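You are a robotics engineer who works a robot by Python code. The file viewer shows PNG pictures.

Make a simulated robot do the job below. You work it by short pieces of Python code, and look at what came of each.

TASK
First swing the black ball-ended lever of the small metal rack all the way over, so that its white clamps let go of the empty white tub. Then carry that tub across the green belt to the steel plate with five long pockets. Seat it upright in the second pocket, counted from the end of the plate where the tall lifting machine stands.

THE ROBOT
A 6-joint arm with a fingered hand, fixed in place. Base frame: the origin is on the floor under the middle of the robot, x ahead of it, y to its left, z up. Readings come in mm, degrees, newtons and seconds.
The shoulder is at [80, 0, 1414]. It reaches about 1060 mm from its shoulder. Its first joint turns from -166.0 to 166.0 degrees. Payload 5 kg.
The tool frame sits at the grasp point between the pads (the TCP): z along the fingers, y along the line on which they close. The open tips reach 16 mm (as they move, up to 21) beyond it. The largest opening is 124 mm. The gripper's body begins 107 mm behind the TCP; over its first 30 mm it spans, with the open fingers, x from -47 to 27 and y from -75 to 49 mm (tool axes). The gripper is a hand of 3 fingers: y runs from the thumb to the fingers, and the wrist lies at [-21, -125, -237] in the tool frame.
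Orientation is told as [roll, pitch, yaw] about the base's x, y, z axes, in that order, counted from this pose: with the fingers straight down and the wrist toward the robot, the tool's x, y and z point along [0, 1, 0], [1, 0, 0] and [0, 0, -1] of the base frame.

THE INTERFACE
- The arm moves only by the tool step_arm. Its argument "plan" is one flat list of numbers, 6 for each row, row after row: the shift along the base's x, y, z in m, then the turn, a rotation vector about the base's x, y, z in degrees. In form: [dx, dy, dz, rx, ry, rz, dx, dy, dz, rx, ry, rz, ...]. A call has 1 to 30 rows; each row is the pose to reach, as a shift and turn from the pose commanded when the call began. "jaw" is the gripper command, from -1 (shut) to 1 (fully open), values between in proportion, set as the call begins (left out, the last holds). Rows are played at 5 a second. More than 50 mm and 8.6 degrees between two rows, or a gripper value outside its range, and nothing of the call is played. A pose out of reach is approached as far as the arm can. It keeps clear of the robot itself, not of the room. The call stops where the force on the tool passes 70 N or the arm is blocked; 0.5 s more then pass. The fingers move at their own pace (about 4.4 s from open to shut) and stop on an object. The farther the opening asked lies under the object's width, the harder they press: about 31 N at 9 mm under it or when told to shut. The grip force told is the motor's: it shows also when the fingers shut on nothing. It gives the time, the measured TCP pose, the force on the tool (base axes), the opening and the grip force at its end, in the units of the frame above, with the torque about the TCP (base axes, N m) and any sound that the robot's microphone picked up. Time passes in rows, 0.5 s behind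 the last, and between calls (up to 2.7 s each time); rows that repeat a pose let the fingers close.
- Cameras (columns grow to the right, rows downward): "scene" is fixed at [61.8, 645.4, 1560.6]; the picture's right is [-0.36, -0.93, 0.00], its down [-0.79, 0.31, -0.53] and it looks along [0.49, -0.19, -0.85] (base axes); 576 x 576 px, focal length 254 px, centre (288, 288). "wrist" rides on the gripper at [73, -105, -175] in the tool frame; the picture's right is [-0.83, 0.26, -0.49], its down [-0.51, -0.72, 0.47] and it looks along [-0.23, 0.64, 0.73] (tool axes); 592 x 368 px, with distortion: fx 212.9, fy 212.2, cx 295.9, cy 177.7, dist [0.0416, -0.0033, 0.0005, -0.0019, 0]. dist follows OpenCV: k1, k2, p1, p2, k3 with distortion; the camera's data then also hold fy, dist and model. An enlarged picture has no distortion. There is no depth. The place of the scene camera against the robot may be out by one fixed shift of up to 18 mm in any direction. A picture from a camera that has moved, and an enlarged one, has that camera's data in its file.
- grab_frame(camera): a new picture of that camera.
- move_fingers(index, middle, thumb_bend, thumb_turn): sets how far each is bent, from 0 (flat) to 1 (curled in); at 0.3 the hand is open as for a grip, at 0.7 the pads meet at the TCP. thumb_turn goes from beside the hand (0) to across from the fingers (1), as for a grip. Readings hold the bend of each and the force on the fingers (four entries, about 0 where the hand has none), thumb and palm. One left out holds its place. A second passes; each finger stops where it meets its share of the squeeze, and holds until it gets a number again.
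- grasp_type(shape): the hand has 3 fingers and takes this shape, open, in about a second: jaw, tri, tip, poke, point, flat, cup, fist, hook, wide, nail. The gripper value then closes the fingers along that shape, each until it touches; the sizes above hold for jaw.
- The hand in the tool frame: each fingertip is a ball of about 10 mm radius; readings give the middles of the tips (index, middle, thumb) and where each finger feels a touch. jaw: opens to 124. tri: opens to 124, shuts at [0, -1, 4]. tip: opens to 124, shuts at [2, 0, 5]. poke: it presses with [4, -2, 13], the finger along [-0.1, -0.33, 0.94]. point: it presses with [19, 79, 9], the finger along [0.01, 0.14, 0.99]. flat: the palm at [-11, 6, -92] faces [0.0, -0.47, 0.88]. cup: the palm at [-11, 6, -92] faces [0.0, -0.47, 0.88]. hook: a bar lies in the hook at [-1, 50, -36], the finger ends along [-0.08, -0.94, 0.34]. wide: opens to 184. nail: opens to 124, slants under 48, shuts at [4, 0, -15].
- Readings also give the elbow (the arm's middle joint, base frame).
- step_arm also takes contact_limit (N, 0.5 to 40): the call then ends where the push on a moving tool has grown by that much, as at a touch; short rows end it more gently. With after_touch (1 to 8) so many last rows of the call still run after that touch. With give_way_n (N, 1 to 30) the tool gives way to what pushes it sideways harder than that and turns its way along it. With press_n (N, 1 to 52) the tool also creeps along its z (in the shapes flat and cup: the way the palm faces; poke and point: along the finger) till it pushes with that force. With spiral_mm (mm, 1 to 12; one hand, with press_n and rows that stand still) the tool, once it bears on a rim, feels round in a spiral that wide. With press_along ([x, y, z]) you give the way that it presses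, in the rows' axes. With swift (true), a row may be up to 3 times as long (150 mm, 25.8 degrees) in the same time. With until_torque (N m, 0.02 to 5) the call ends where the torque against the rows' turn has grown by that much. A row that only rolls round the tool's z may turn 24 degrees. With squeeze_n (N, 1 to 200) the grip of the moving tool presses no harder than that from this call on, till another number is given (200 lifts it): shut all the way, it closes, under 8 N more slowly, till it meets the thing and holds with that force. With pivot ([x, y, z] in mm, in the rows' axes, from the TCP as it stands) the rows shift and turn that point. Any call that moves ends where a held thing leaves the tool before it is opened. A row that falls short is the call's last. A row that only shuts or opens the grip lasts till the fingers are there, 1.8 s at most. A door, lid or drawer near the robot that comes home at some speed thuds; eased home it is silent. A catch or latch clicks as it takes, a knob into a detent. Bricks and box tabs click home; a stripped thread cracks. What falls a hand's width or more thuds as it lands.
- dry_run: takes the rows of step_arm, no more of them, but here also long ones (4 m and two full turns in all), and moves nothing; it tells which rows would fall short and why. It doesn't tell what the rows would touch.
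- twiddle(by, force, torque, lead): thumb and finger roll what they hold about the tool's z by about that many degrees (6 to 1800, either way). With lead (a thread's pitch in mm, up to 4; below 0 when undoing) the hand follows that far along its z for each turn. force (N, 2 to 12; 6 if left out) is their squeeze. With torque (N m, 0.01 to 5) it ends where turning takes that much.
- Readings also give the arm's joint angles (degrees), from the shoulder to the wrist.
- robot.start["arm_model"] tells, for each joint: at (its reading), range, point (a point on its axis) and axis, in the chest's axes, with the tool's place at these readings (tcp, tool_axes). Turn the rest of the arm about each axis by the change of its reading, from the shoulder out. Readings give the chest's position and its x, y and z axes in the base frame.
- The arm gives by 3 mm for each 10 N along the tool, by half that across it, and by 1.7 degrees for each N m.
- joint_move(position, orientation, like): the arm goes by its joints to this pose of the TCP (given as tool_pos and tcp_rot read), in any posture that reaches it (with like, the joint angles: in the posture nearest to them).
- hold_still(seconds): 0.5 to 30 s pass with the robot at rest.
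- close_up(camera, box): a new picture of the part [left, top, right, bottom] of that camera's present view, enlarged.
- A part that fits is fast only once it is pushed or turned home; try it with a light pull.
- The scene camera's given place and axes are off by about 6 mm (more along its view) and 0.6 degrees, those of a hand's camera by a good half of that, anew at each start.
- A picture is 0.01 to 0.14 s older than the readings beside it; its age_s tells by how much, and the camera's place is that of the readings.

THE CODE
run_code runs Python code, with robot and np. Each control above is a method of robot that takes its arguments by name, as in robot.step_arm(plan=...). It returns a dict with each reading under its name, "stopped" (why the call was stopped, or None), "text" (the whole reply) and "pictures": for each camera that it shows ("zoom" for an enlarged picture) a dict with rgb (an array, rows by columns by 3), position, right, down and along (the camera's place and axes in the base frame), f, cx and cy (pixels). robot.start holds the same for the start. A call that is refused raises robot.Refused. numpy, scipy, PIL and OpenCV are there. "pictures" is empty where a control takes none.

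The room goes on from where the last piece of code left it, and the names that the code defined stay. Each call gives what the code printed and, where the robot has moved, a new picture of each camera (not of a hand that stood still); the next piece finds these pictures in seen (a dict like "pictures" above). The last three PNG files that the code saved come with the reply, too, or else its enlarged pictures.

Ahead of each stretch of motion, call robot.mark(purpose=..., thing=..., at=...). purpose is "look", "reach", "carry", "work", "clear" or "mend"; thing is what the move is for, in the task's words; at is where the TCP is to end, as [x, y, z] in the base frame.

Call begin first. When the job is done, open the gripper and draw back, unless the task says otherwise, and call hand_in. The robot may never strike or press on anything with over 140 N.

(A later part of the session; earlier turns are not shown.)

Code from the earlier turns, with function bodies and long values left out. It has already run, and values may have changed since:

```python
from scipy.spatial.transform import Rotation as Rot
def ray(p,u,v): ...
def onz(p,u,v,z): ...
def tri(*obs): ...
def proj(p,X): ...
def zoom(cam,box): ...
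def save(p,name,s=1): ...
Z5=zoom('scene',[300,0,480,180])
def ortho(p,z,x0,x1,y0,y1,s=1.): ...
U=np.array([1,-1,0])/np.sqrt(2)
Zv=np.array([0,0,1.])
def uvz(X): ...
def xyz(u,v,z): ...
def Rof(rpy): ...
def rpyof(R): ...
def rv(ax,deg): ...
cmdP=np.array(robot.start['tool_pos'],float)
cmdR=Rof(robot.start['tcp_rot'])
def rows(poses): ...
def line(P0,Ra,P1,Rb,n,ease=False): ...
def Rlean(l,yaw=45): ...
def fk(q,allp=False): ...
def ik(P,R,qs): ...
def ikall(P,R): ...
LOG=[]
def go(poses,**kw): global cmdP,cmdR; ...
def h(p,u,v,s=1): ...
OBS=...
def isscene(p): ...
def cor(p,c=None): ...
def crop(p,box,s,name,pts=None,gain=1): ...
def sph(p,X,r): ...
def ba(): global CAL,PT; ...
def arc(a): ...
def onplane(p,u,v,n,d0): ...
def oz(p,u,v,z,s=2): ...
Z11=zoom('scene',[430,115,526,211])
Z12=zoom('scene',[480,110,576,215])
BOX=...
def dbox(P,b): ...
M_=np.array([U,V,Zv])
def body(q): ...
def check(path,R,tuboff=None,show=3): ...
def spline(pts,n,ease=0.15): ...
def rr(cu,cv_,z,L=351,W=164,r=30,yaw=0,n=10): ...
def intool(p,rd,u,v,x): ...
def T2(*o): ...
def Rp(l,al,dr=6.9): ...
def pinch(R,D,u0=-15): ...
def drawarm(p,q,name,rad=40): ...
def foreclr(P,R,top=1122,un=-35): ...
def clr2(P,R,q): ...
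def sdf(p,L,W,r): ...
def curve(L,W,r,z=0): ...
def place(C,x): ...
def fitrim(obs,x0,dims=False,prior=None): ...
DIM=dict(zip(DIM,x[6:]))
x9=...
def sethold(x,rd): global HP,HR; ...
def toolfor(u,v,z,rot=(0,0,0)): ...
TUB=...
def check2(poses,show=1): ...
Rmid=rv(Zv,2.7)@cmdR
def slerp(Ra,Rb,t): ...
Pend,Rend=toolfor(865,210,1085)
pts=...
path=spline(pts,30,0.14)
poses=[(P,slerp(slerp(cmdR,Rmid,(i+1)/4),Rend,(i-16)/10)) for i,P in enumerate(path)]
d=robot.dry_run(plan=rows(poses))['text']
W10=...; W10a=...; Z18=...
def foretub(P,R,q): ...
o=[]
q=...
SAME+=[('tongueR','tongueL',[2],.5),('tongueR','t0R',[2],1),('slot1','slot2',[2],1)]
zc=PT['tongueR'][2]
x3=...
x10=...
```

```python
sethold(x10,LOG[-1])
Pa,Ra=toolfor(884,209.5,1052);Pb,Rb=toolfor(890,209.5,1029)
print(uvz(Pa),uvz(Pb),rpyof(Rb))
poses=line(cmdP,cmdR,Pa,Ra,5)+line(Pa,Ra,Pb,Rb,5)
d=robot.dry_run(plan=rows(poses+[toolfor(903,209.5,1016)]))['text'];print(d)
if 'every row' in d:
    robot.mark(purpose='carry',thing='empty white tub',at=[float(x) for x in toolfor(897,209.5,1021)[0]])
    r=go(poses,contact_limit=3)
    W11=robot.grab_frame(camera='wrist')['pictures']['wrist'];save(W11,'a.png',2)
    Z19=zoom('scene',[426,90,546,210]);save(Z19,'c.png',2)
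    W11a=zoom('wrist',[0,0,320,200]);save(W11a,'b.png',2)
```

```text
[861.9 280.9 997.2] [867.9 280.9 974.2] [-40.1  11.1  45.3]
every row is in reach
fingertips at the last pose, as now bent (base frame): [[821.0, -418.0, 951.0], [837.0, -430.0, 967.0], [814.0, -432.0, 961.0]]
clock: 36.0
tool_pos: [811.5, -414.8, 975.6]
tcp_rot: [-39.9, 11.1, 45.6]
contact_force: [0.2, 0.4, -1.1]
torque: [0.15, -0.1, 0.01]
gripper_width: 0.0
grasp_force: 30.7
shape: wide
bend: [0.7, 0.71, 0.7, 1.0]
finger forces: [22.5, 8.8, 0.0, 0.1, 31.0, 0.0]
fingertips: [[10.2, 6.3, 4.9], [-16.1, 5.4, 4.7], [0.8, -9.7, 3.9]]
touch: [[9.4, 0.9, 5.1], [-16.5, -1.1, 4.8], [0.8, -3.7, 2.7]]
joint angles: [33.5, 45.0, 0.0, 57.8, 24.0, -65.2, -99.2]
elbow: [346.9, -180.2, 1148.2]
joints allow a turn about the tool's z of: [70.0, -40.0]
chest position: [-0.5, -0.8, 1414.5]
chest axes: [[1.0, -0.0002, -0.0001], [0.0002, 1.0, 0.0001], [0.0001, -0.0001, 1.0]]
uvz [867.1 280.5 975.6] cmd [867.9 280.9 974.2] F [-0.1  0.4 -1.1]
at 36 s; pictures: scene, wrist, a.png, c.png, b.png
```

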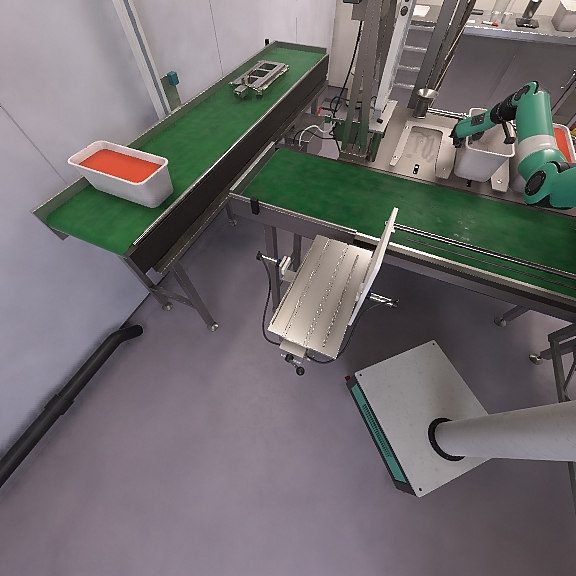

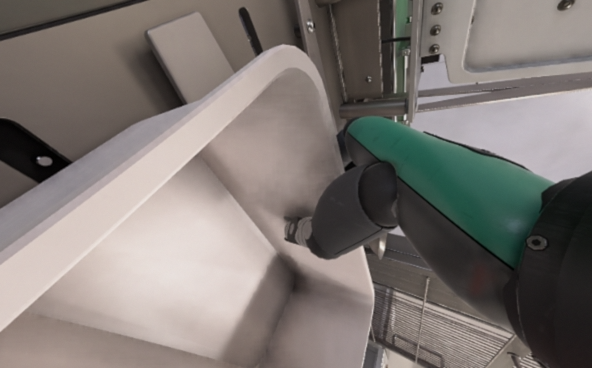

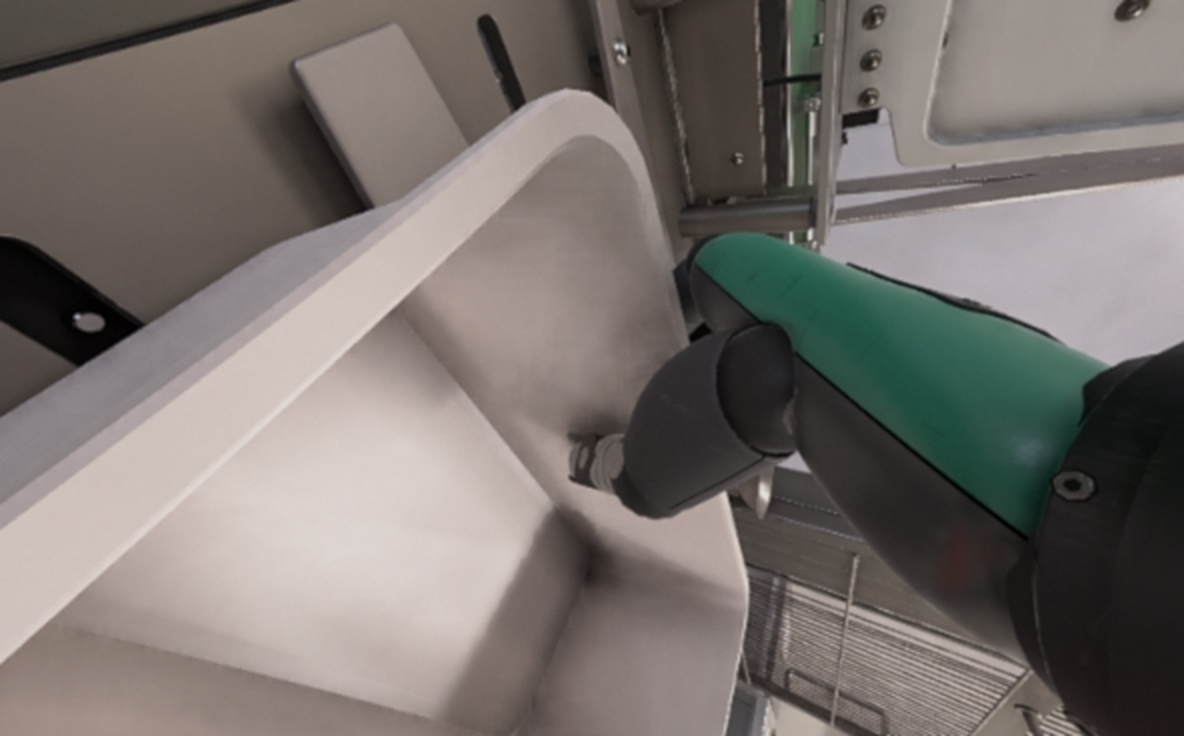

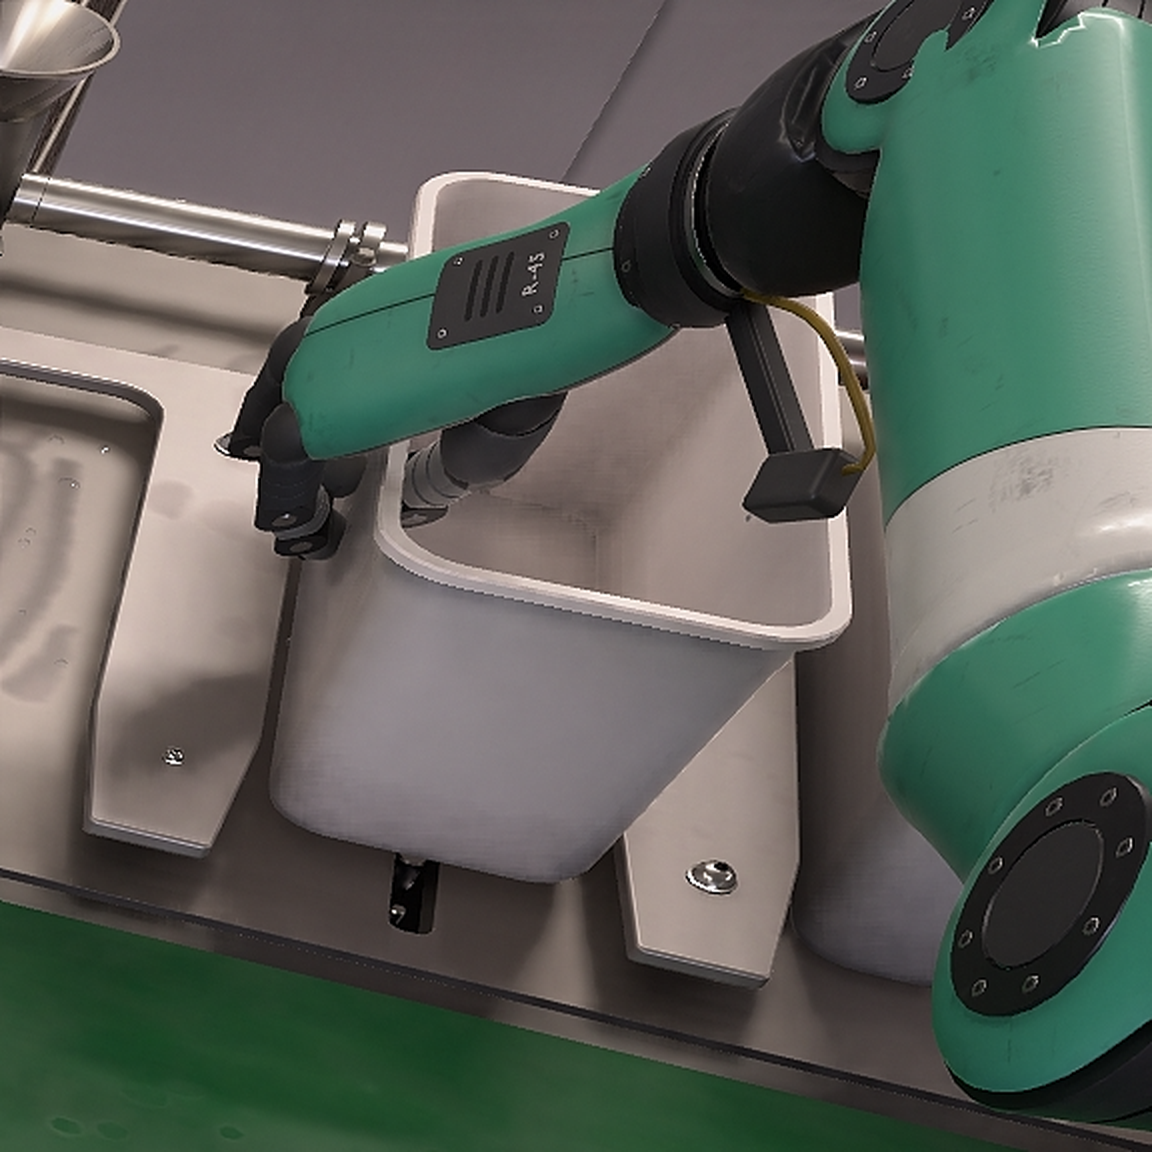

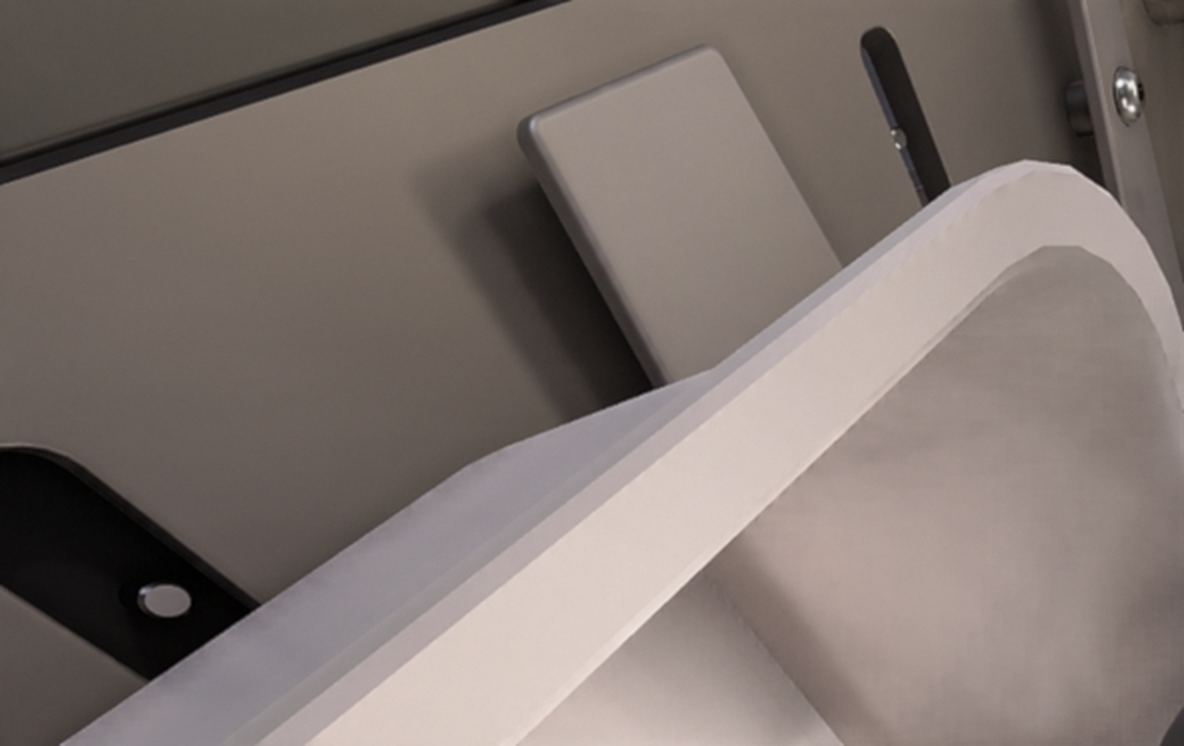

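```python
x11=fitrim([(Z19,'o',[(412,220),(383,500),(480,587),(740,637),(460,172),(590,190),(835,330),(850,580),(835,633)]),
 (W11a,'i',[(520,733),(750,522),(960,322),(1060,247)]),(W11,'o',[(655,210),(686,335),(735,525),(748,600),(728,720)])],[890,210,1030,0,0,0])
print('tongue',T2((W11a,531,121),(W10a,517,326)),T2((W11a,712,44),(W10a,655,246)),'slot1',T2((W11a,874,27),(W10a,804,191)))
r=go(line(cmdP,cmdR,cmdP+xyz(5,0,-16),cmdR,8),contact_limit=2.5)
Z20=zoom('scene',[426,90,546,210]);save(Z20,'c.png',2)
W12a=zoom('wrist',[0,0,320,200]);save(W12a,'b.png',2)
```

```text
fit [890.0, 209.2, 1029.8, 0.2, 0.0, 0.4] rms 0.46
tongue (array([691.2, 295.2, 916. ]), [0.3, 0.3]) (array([690.8, 339.1, 919.4]), [0.5, 0.5]) slot1 (array([699.8, 416.3, 898.6]), [0.7, 0.7])
clock: 38.0
tool_pos: [814.5, -417.3, 964.8]
tcp_rot: [-39.9, 11.1, 45.6]
contact_force: [-0.5, -0.6, -1.3]
torque: [0.15, -0.07, 0.03]
gripper_width: 0.0
grasp_force: 31.4
shape: wide
bend: [0.7, 0.71, 0.7, 1.0]
finger forces: [22.9, 8.7, 0.1, 0.1, 31.3, 0.0]
fingertips: [[10.2, 6.3, 4.9], [-16.1, 5.4, 4.7], [0.8, -9.7, 3.9]]
touch: [[9.2, 1.2, 5.3], [-15.2, -1.1, 5.3], [-0.1, -2.5, 3.0]]
joint angles: [33.6, 45.6, 0.0, 55.1, 24.4, -63.3, -100.2]
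elbow: [346.7, -178.3, 1149.0]
joints allow a turn about the tool's z of: [60.0, -40.0]
chest position: [-0.5, -0.8, 1414.5]
chest axes: [[1.0, -0.0002, -0.0001], [0.0002, 1.0, 0.0001], [0.0001, -0.0001, 1.0]]
stopped in row 7: the force on the tool changed by as much as was asked; the commanded pose now lies on the row's line, as far along as the tool got
uvz [871.  280.9 964.8] cmd [871.  280.9 964.8] F [ 0.1 -0.8 -1.3]
at 38 s; pictures: scene, wrist, c.png, b.png
```

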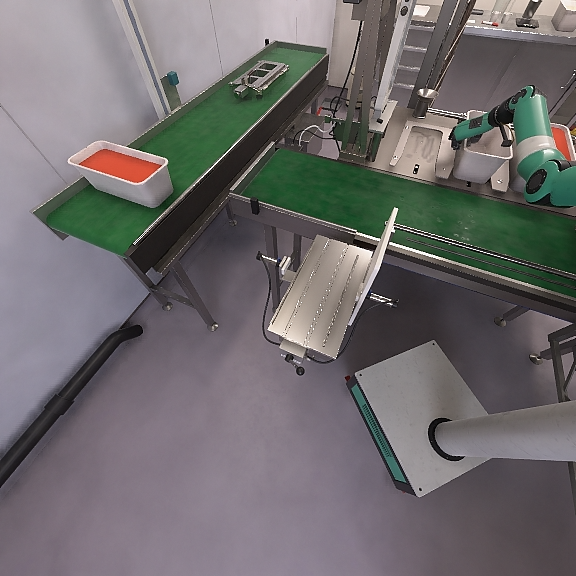

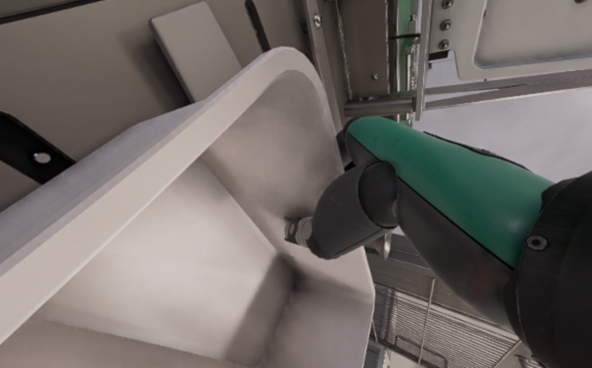

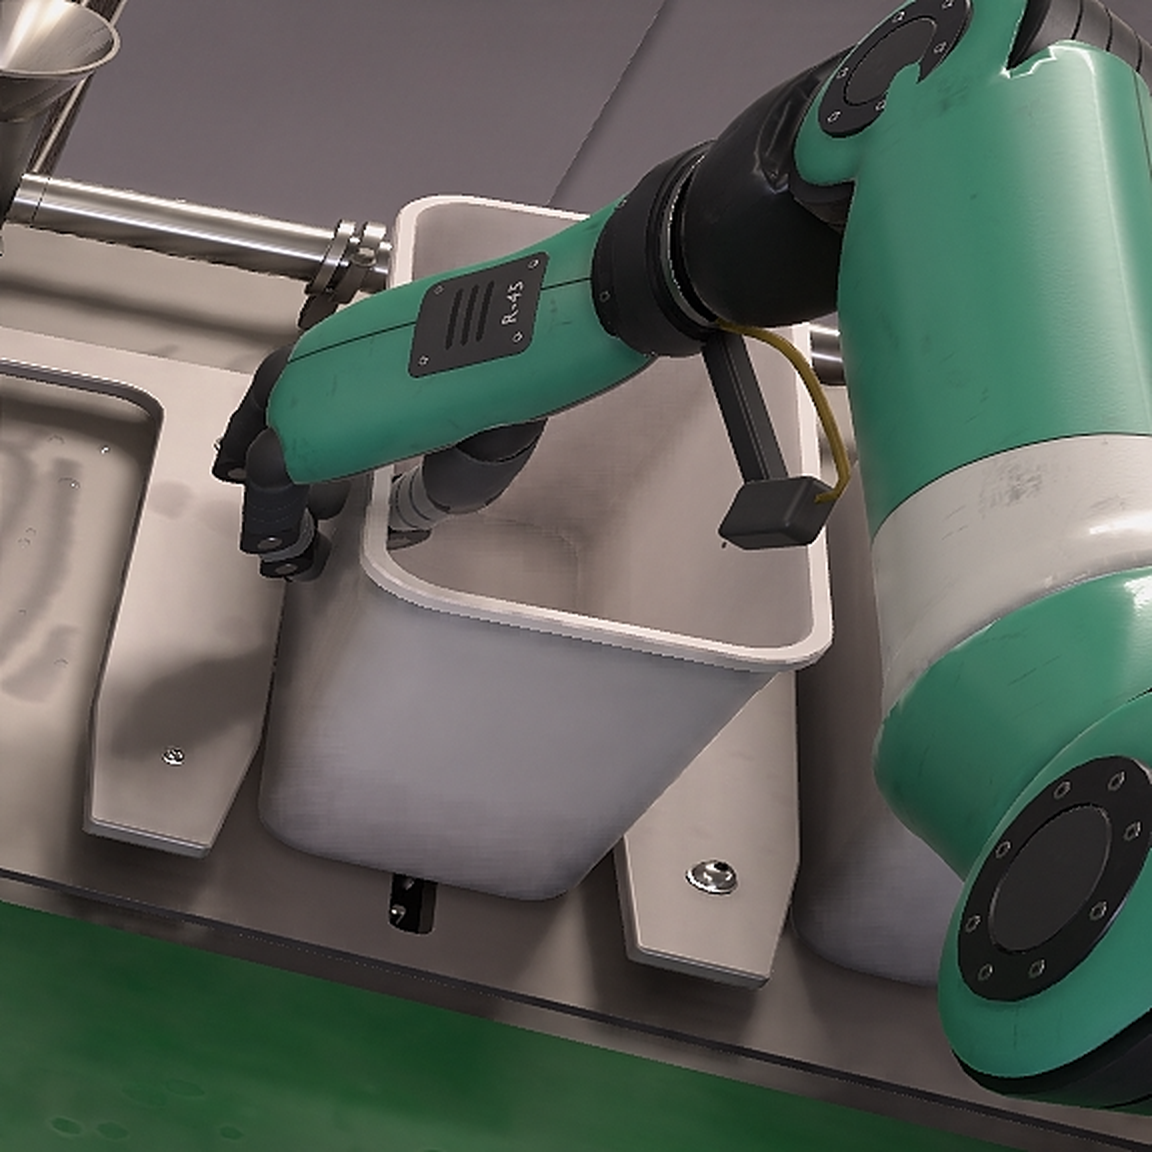

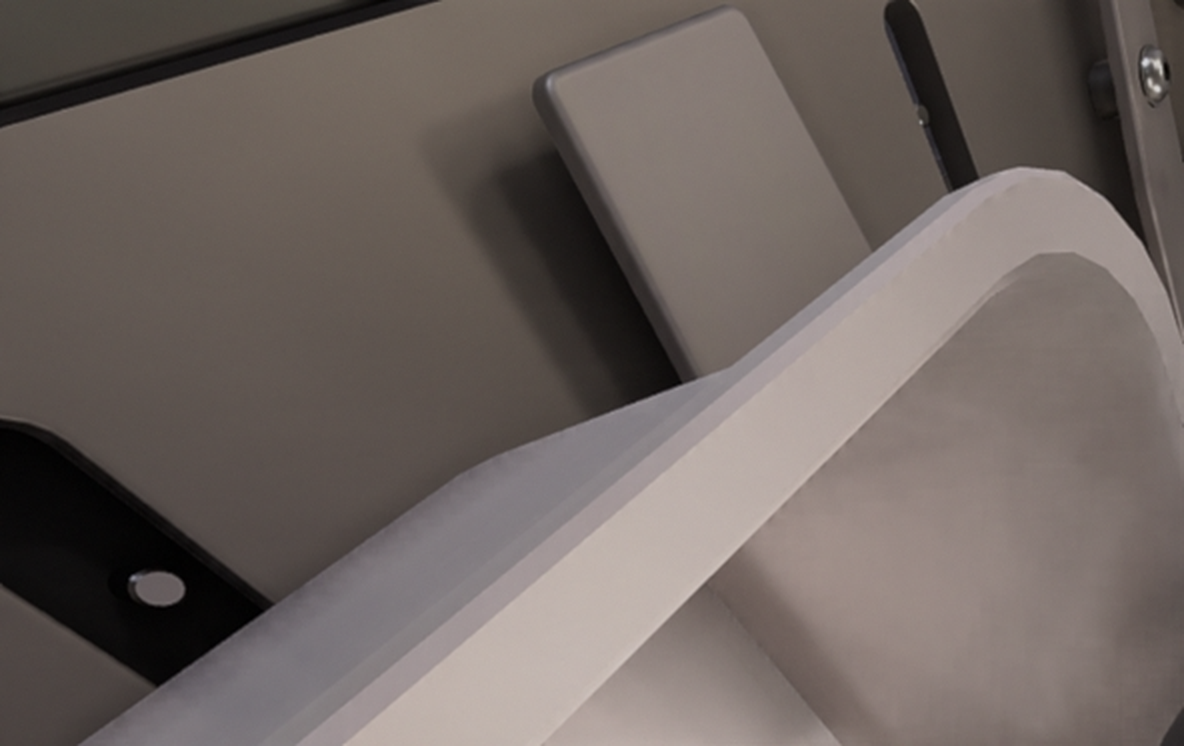

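```python
robot.mark(purpose='carry',thing='empty white tub',at=[float(x) for x in cmdP+xyz(9,0,-1)])
r=go(line(cmdP,cmdR,cmdP+xyz(9,0,-1),cmdR,5),contact_limit=3)
Z21=zoom('scene',[426,90,576,240]);save(Z21,'c.png',2)
W13a=zoom('wrist',[0,0,320,200]);save(W13a,'b.png',2)
```

```text
clock: 39.3
tool_pos: [821.3, -424.2, 963.4]
tcp_rot: [-39.9, 11.1, 45.6]
contact_force: [0.6, 0.1, 0.0]
torque: [0.09, -0.05, 0.0]
gripper_width: 0.0
grasp_force: 31.2
shape: wide
bend: [0.7, 0.71, 0.7, 1.0]
finger forces: [22.3, 9.1, 0.0, 0.0, 31.5, 0.0]
fingertips: [[10.2, 6.3, 4.9], [-16.1, 5.4, 4.7], [0.8, -9.7, 3.9]]
touch: [[9.6, 0.7, 5.5], [-15.9, -1.5, 4.8], [-0.4, -3.1, 3.6]]
joint angles: [33.7, 47.4, 0.0, 51.6, 24.9, -61.8, -101.2]
elbow: [354.8, -185.9, 1163.6]
joints allow a turn about the tool's z of: [60.0, -30.0]
chest position: [-0.5, -0.8, 1414.5]
chest axes: [[1.0, -0.0002, 0.0], [0.0002, 1.0, 0.0], [0.0, 0.0, 1.0]]
uvz [880.7 280.8 963.4] cmd [880.  280.9 963.8] F [0.4 0.5 0. ]
at 39 s; pictures: scene, wrist, c.png, b.png
```

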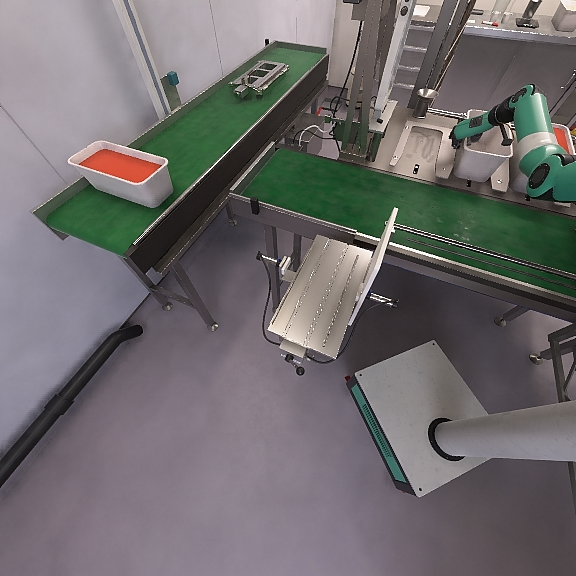

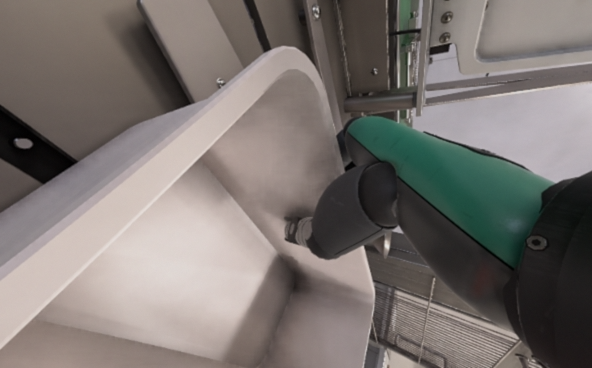

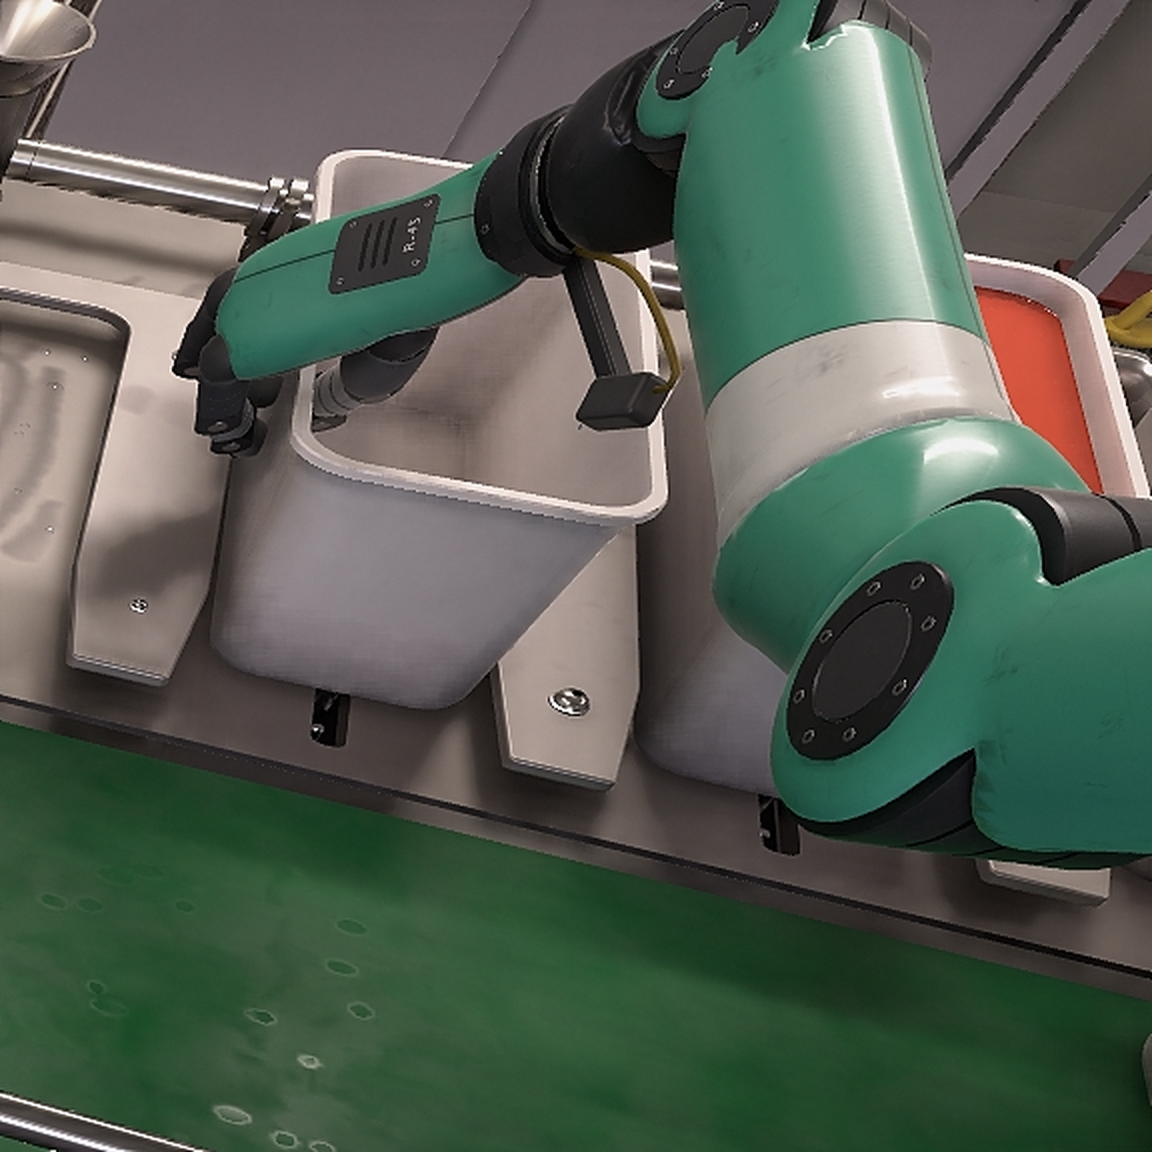

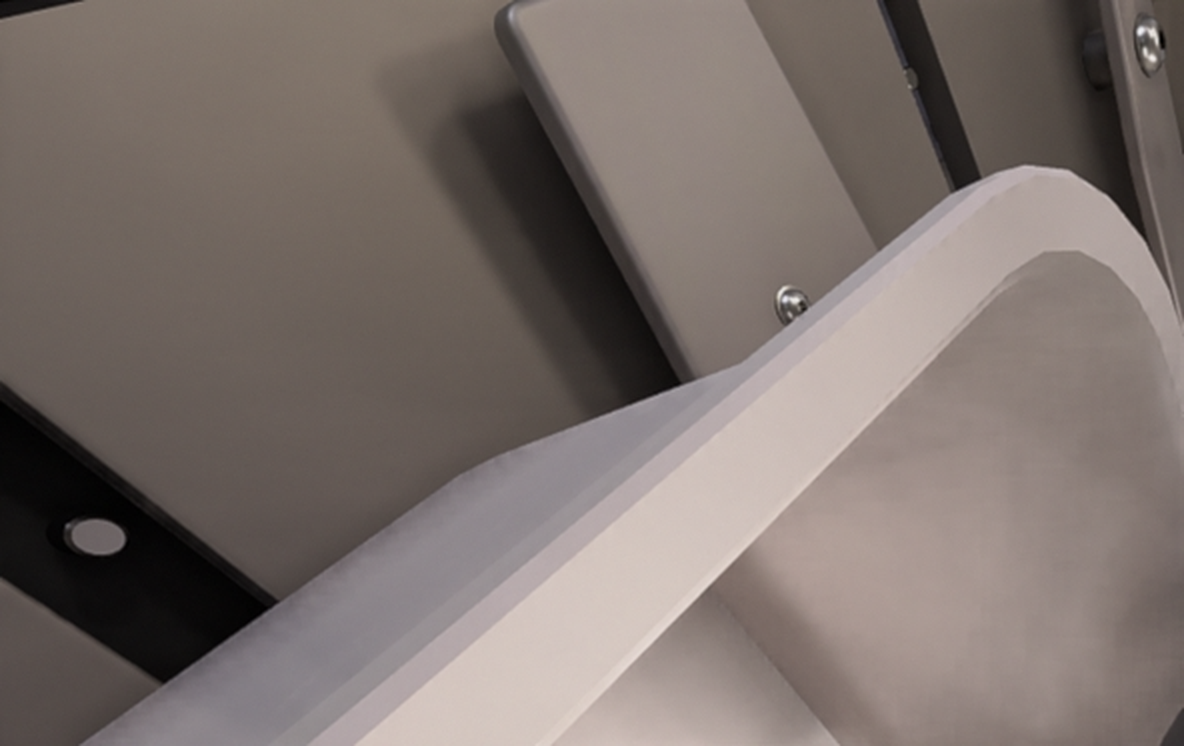

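```python
x13=fitrim([(Z21,'o',[(315,195),(293,420),(380,485),(570,520),(350,150),(470,164),(652,280),(665,470)])],[903,210,1017,0,0,0],prior=np.array([50,50,50,.1,.1,2]))
dn=np.array([np.sin(np.radians(38)),-0.095,-0.78])
p0=uvz(cmdP)
path=spline([p0,p0-50*dn,p0-95*dn,(795,296,1125)],10,0.25)
poses=[(P,cmdR) for P in path]
d=robot.dry_run(plan=rows(poses))['text'];print(d)
if abs(x13[0]-x3[0])<7 and 'every row' in d:
    robot.mark(purpose='clear',thing='empty white tub',at=[float(x) for x in path[-1]])
    r=go([(cmdP,cmdR)],jaw=-0.5)
    if r['gripper_width']>35:
        r=go(poses,jaw=0.3)
Z22=zoom('scene',[386,70,576,260]);save(Z22,'c.png',2)
Z23=zoom('scene',[240,220,410,390]);save(Z23,'b.png',2)
W14=robot.grab_frame(camera='wrist')['pictures']['wrist'];save(W14,'a.png',2)
```

```text
fit [888.2, 210.9, 1022.5, -0.0, 0.0, 0.9] rms 0.2
every row is in reach
fingertips at the last pose, as now bent (base frame): [[771.0, -346.0, 1113.0], [787.0, -359.0, 1130.0], [765.0, -361.0, 1124.0]]
at 39 s; pictures: scene, wrist, c.png, b.png, a.png
```

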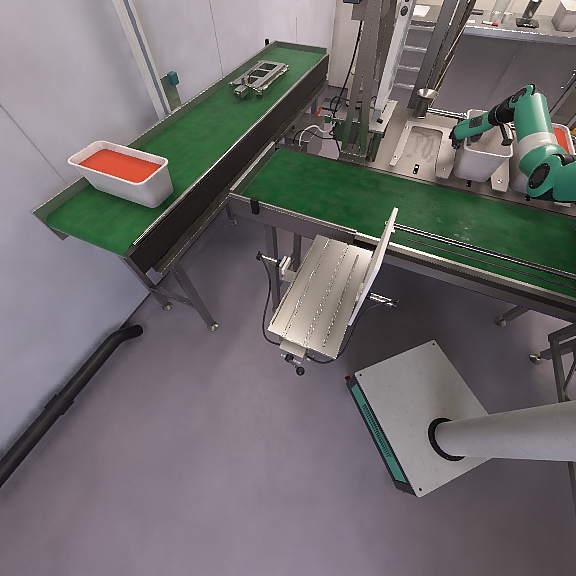

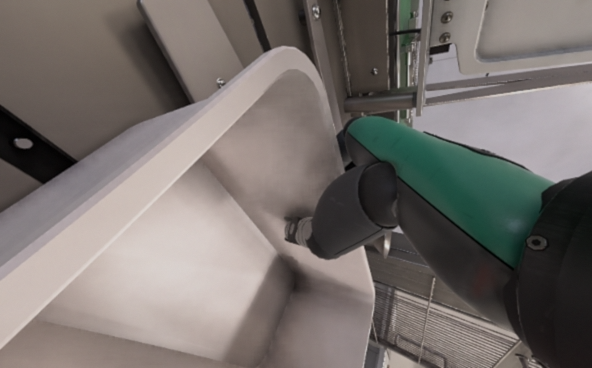

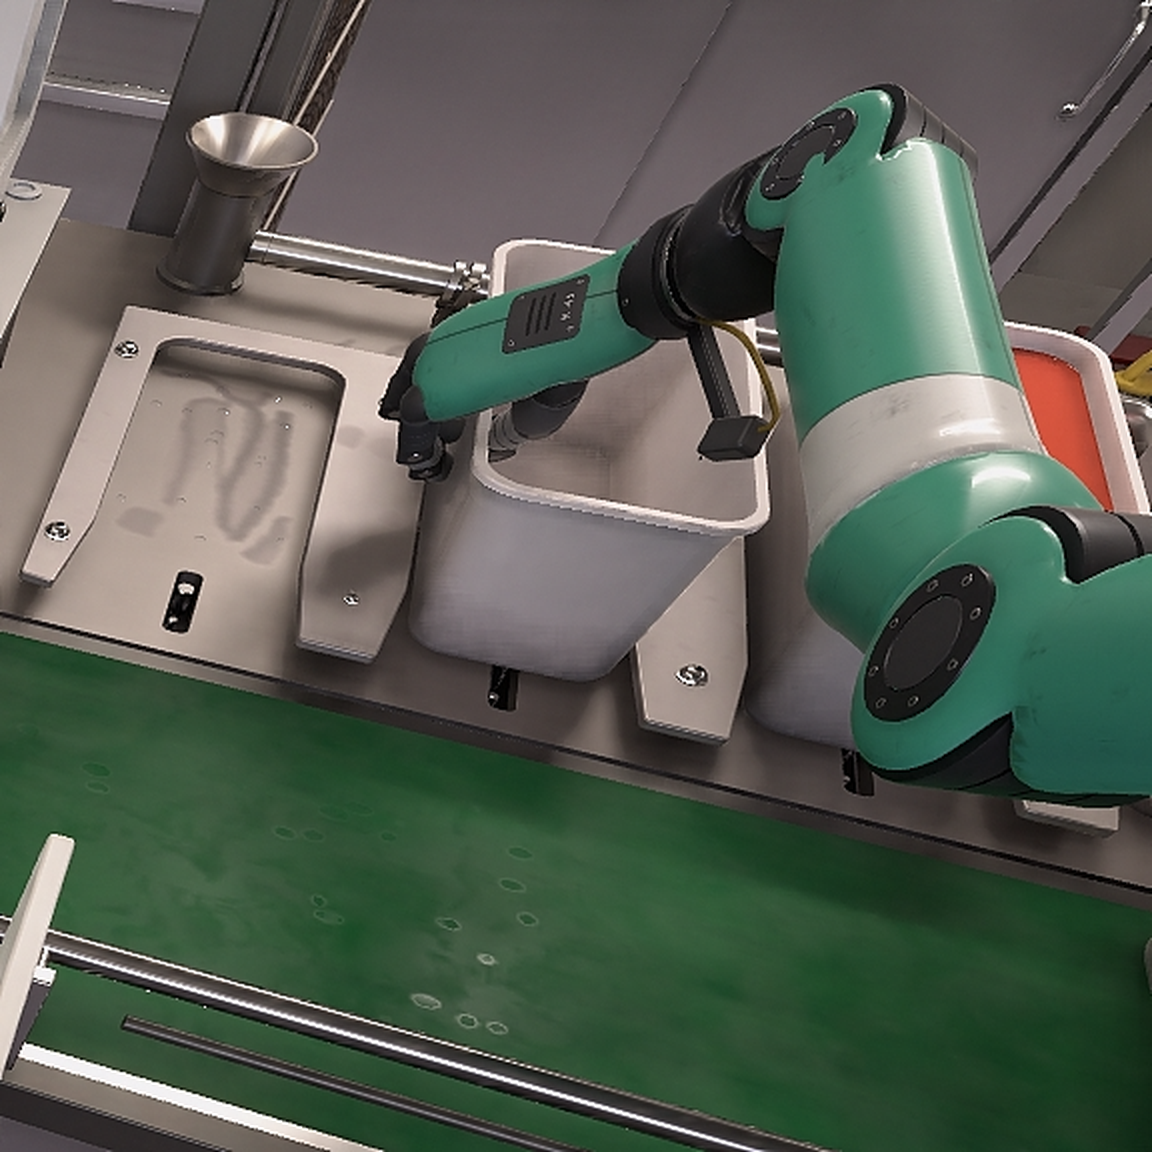

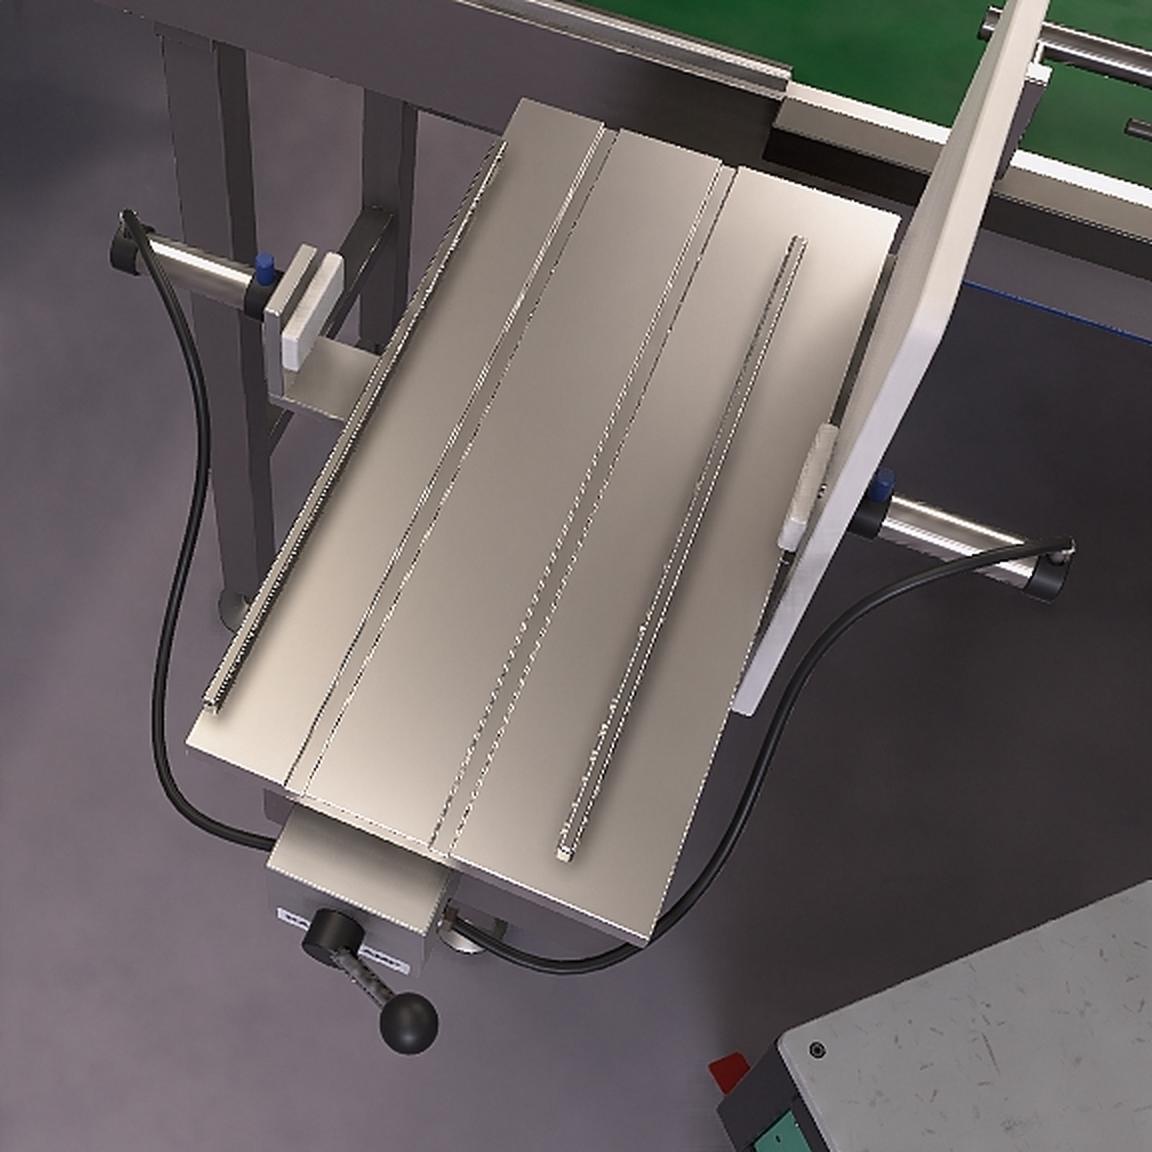

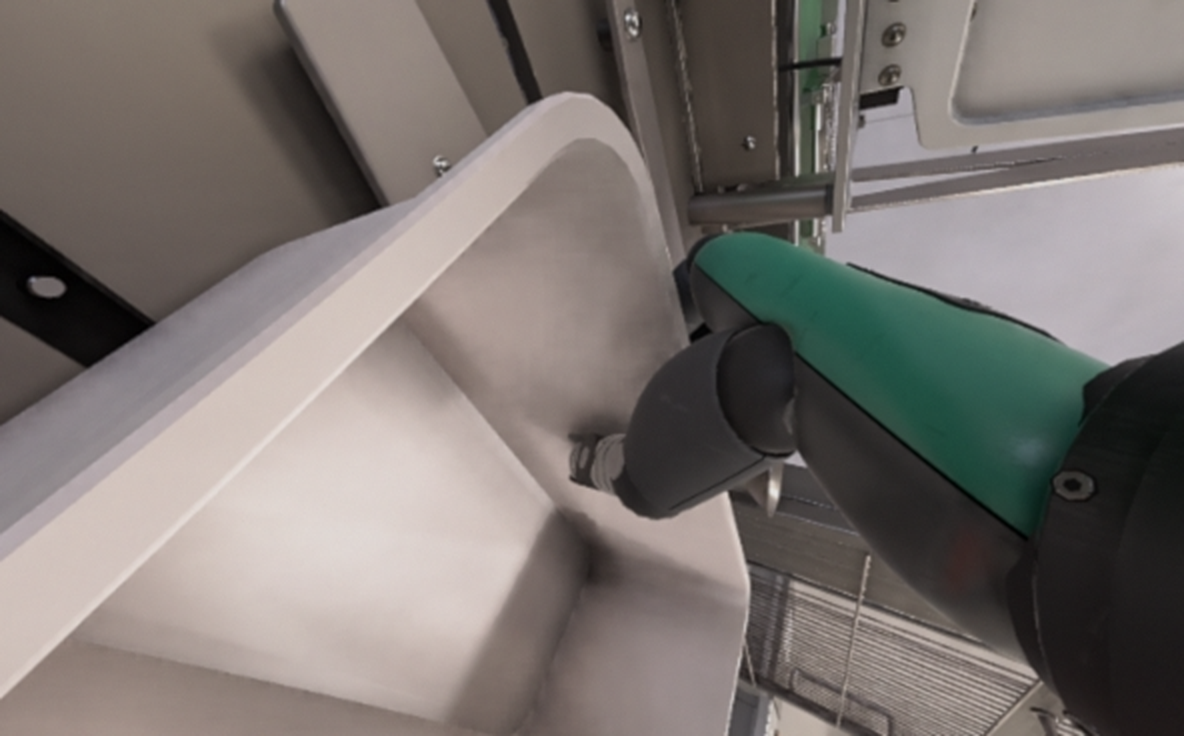

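```python
x13=fitrim([(Z21,'o',[(315,195),(293,420),(380,485),(570,520),(350,150),(470,164),(652,280),(665,470)])],[903,210,x3[2],0,0,0],prior=np.array([50,50,.01,.1,.1,2]));print(x3[:3])
if abs(x13[0]-x3[0])<7:
    robot.mark(purpose='clear',thing='empty white tub',at=[float(x) for x in path[-1]])
    r=go([(cmdP,cmdR)],jaw=-0.5)
    if r['gripper_width']>35:
        r=go(poses,jaw=0.3)
Z22=zoom('scene',[386,70,576,260]);save(Z22,'c.png',2)
W14=robot.grab_frame(camera='wrist')['pictures']['wrist'];save(W14,'a.png',2)
```

```text
fit [902.8, 207.7, 1016.1, -0.0, -0.0, 0.9] rms 0.31
[ 905.2   -4.2 1016.1]
clock: 41.0
tool_pos: [821.7, -424.3, 963.6]
tcp_rot: [-40.1, 11.4, 45.8]
contact_force: [0.2, 0.1, 0.3]
mean force: [-0.25, -0.14, 0.26]
torque: [0.02, -0.03, -0.02]
gripper_width: 47.3
grasp_force: 0.0
shape: wide
bend: [0.55, 0.56, 0.54, 1.0]
finger forces: [0.0, 0.0, 0.1, 0.0, 0.1, 0.1]
fingertips: [[7.6, 31.9, 5.0], [-14.9, 31.1, 4.6], [-1.0, -34.2, 2.8]]
joint angles: [33.7, 47.3, 0.0, 51.6, 24.7, -61.7, -101.2]
elbow: [355.5, -186.0, 1160.7]
joints allow a turn about the tool's z of: [60.0, -30.0]
chest position: [-0.6, -0.8, 1414.5]
chest axes: [[1.0, -0.0002, 0.0], [0.0002, 1.0, 0.0], [0.0, 0.0, 1.0]]
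uvz [881.1 281.  963.6] cmd [880.  280.9 963.8] F [0.1 0.2 0.3]
clock: 43.4
tool_pos: [771.6, -353.3, 1126.5]
tcp_rot: [-40.1, 11.4, 45.8]
contact_force: [-0.1, -0.3, -0.1]
torque: [0.03, 0.02, -0.01]
gripper_width: 115.2
grasp_force: 0.2
shape: wide
bend: [0.32, 0.32, 0.34, 0.97]
finger forces: [0.0, 0.1, 0.1, 0.0, 0.0, 0.0]
fingertips: [[8.6, 68.8, 5.0], [-15.6, 69.4, 4.4], [0.6, -70.1, 3.0]]
joint angles: [30.7, 43.1, 0.0, 86.3, 19.6, -89.0, -86.8]
elbow: [350.4, -159.7, 1136.6]
joints allow a turn about the tool's z of: [240.0, -100.0]
chest position: [-0.5, -0.8, 1414.5]
chest axes: [[1.0, -0.0002, 0.0], [0.0002, 1.0, 0.0], [0.0, 0.0, 1.0]]
uvz [ 795.4  295.8 1126.5] cmd [ 795.  296. 1125.] F [ 0.1 -0.3 -0.1]
at 43 s; pictures: scene, wrist, c.png, a.png
```

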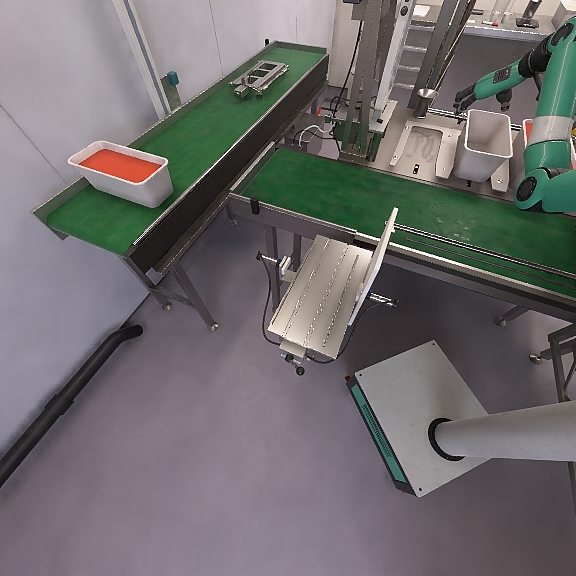

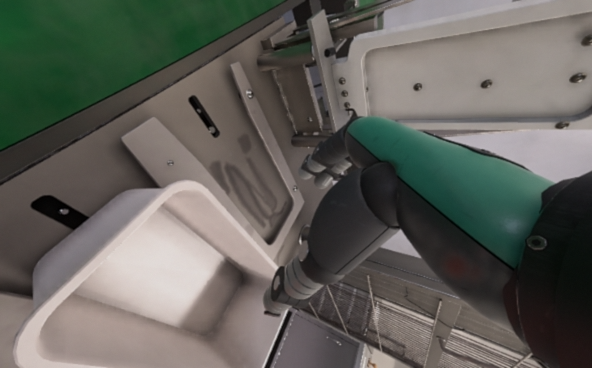

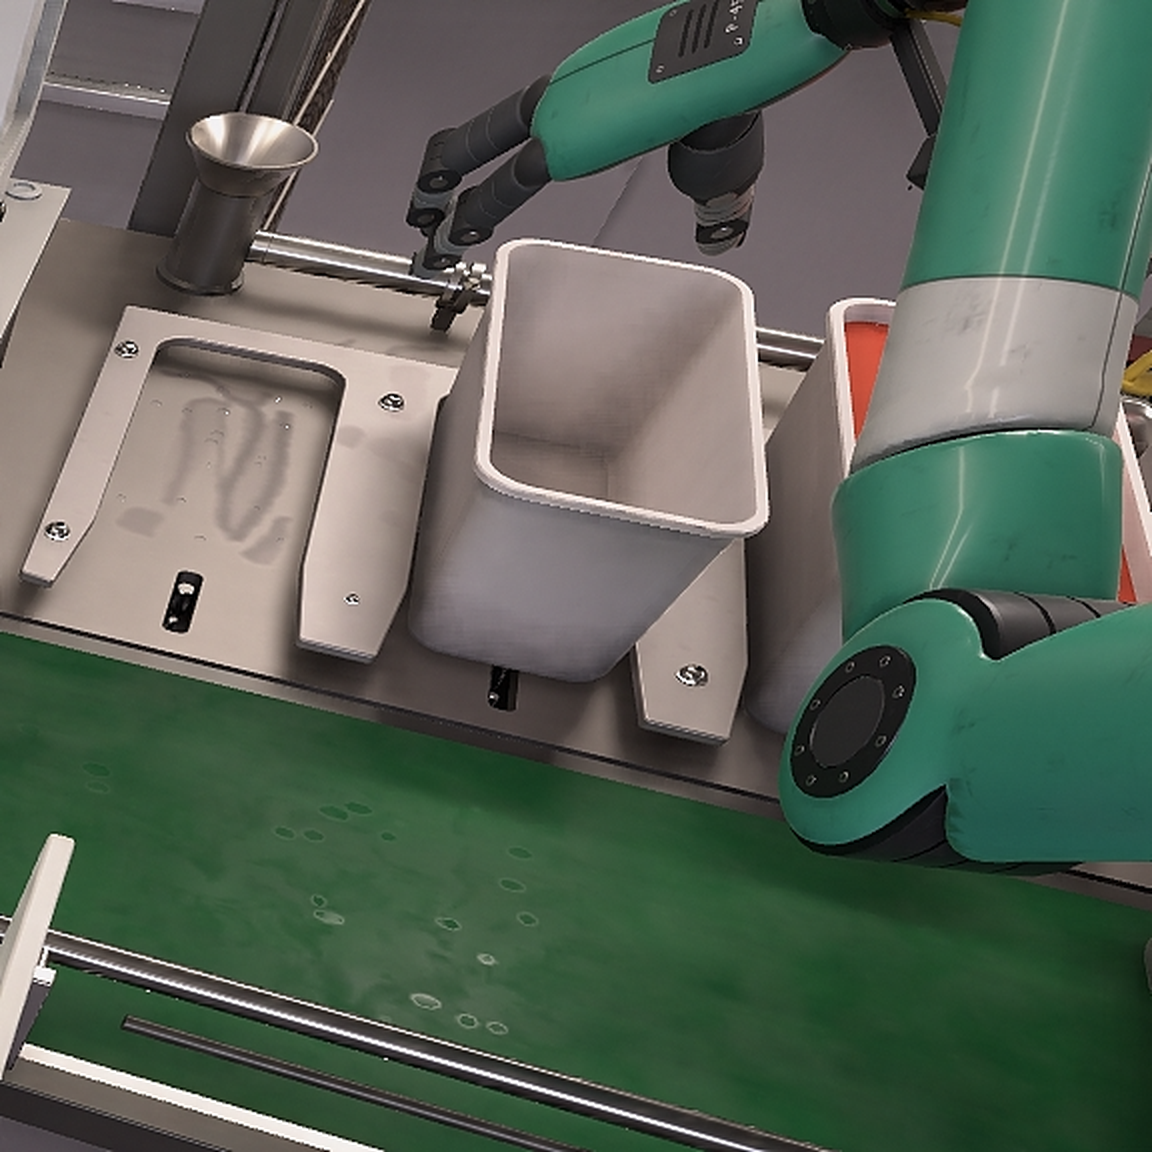

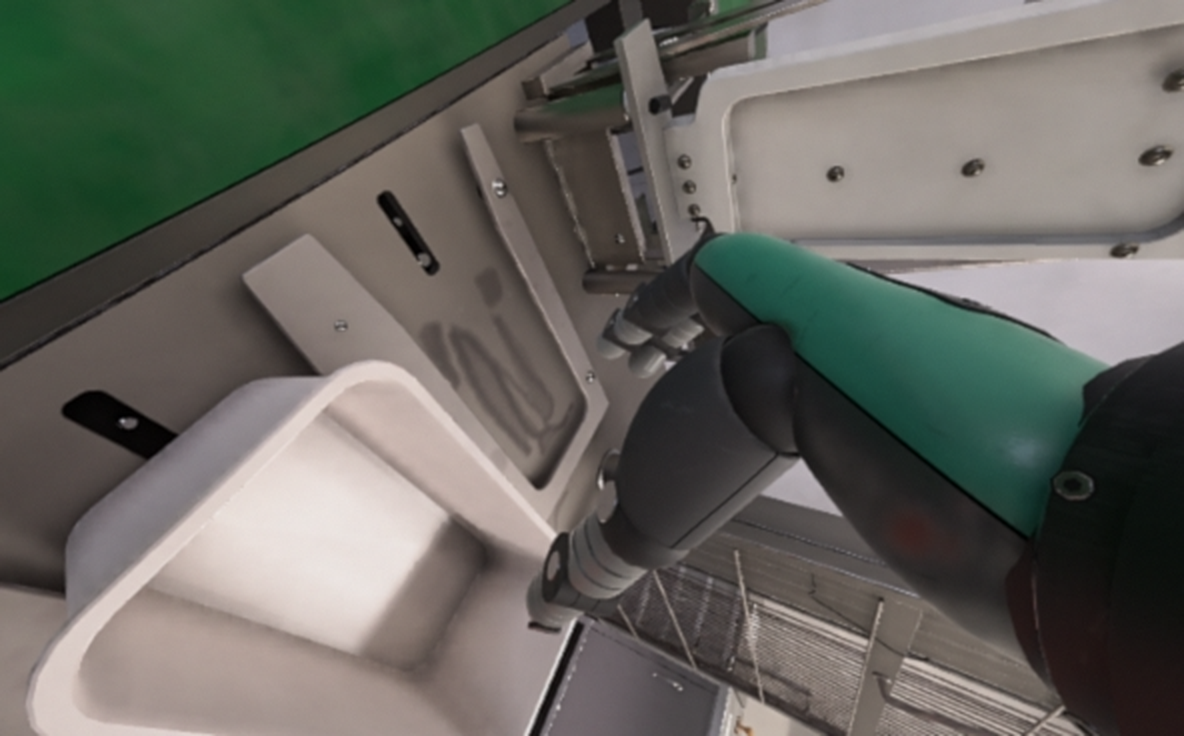

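```python
xf=fitrim([(Z22,'o',[(494,275),(477,450),(545,504),(700,532),(525,239),(700,266),(755,310),(768,490)]),
 (W14,'i',[(280,452),(140,587),(370,379)]),(W14,'o',[(450,413),(540,520),(530,730),(568,640)])],[903,209,1017,0,0,0])
B=uvz(onplane(Z23,409/2,1023/2,U,-233.7));print('lever',B,np.degrees(np.arctan2(B[1]-585,B[2]-858.5)))
```

```text
fit [903.4, 208.2, 1017.6, 0.3, 0.2, 0.3] rms 0.55
lever [-233.7  542.   904.4] -43.15304710953442
at 43 s; pictures: none, as the robot has not moved
```

Request:
hand_in()

```text
Handed in.
```

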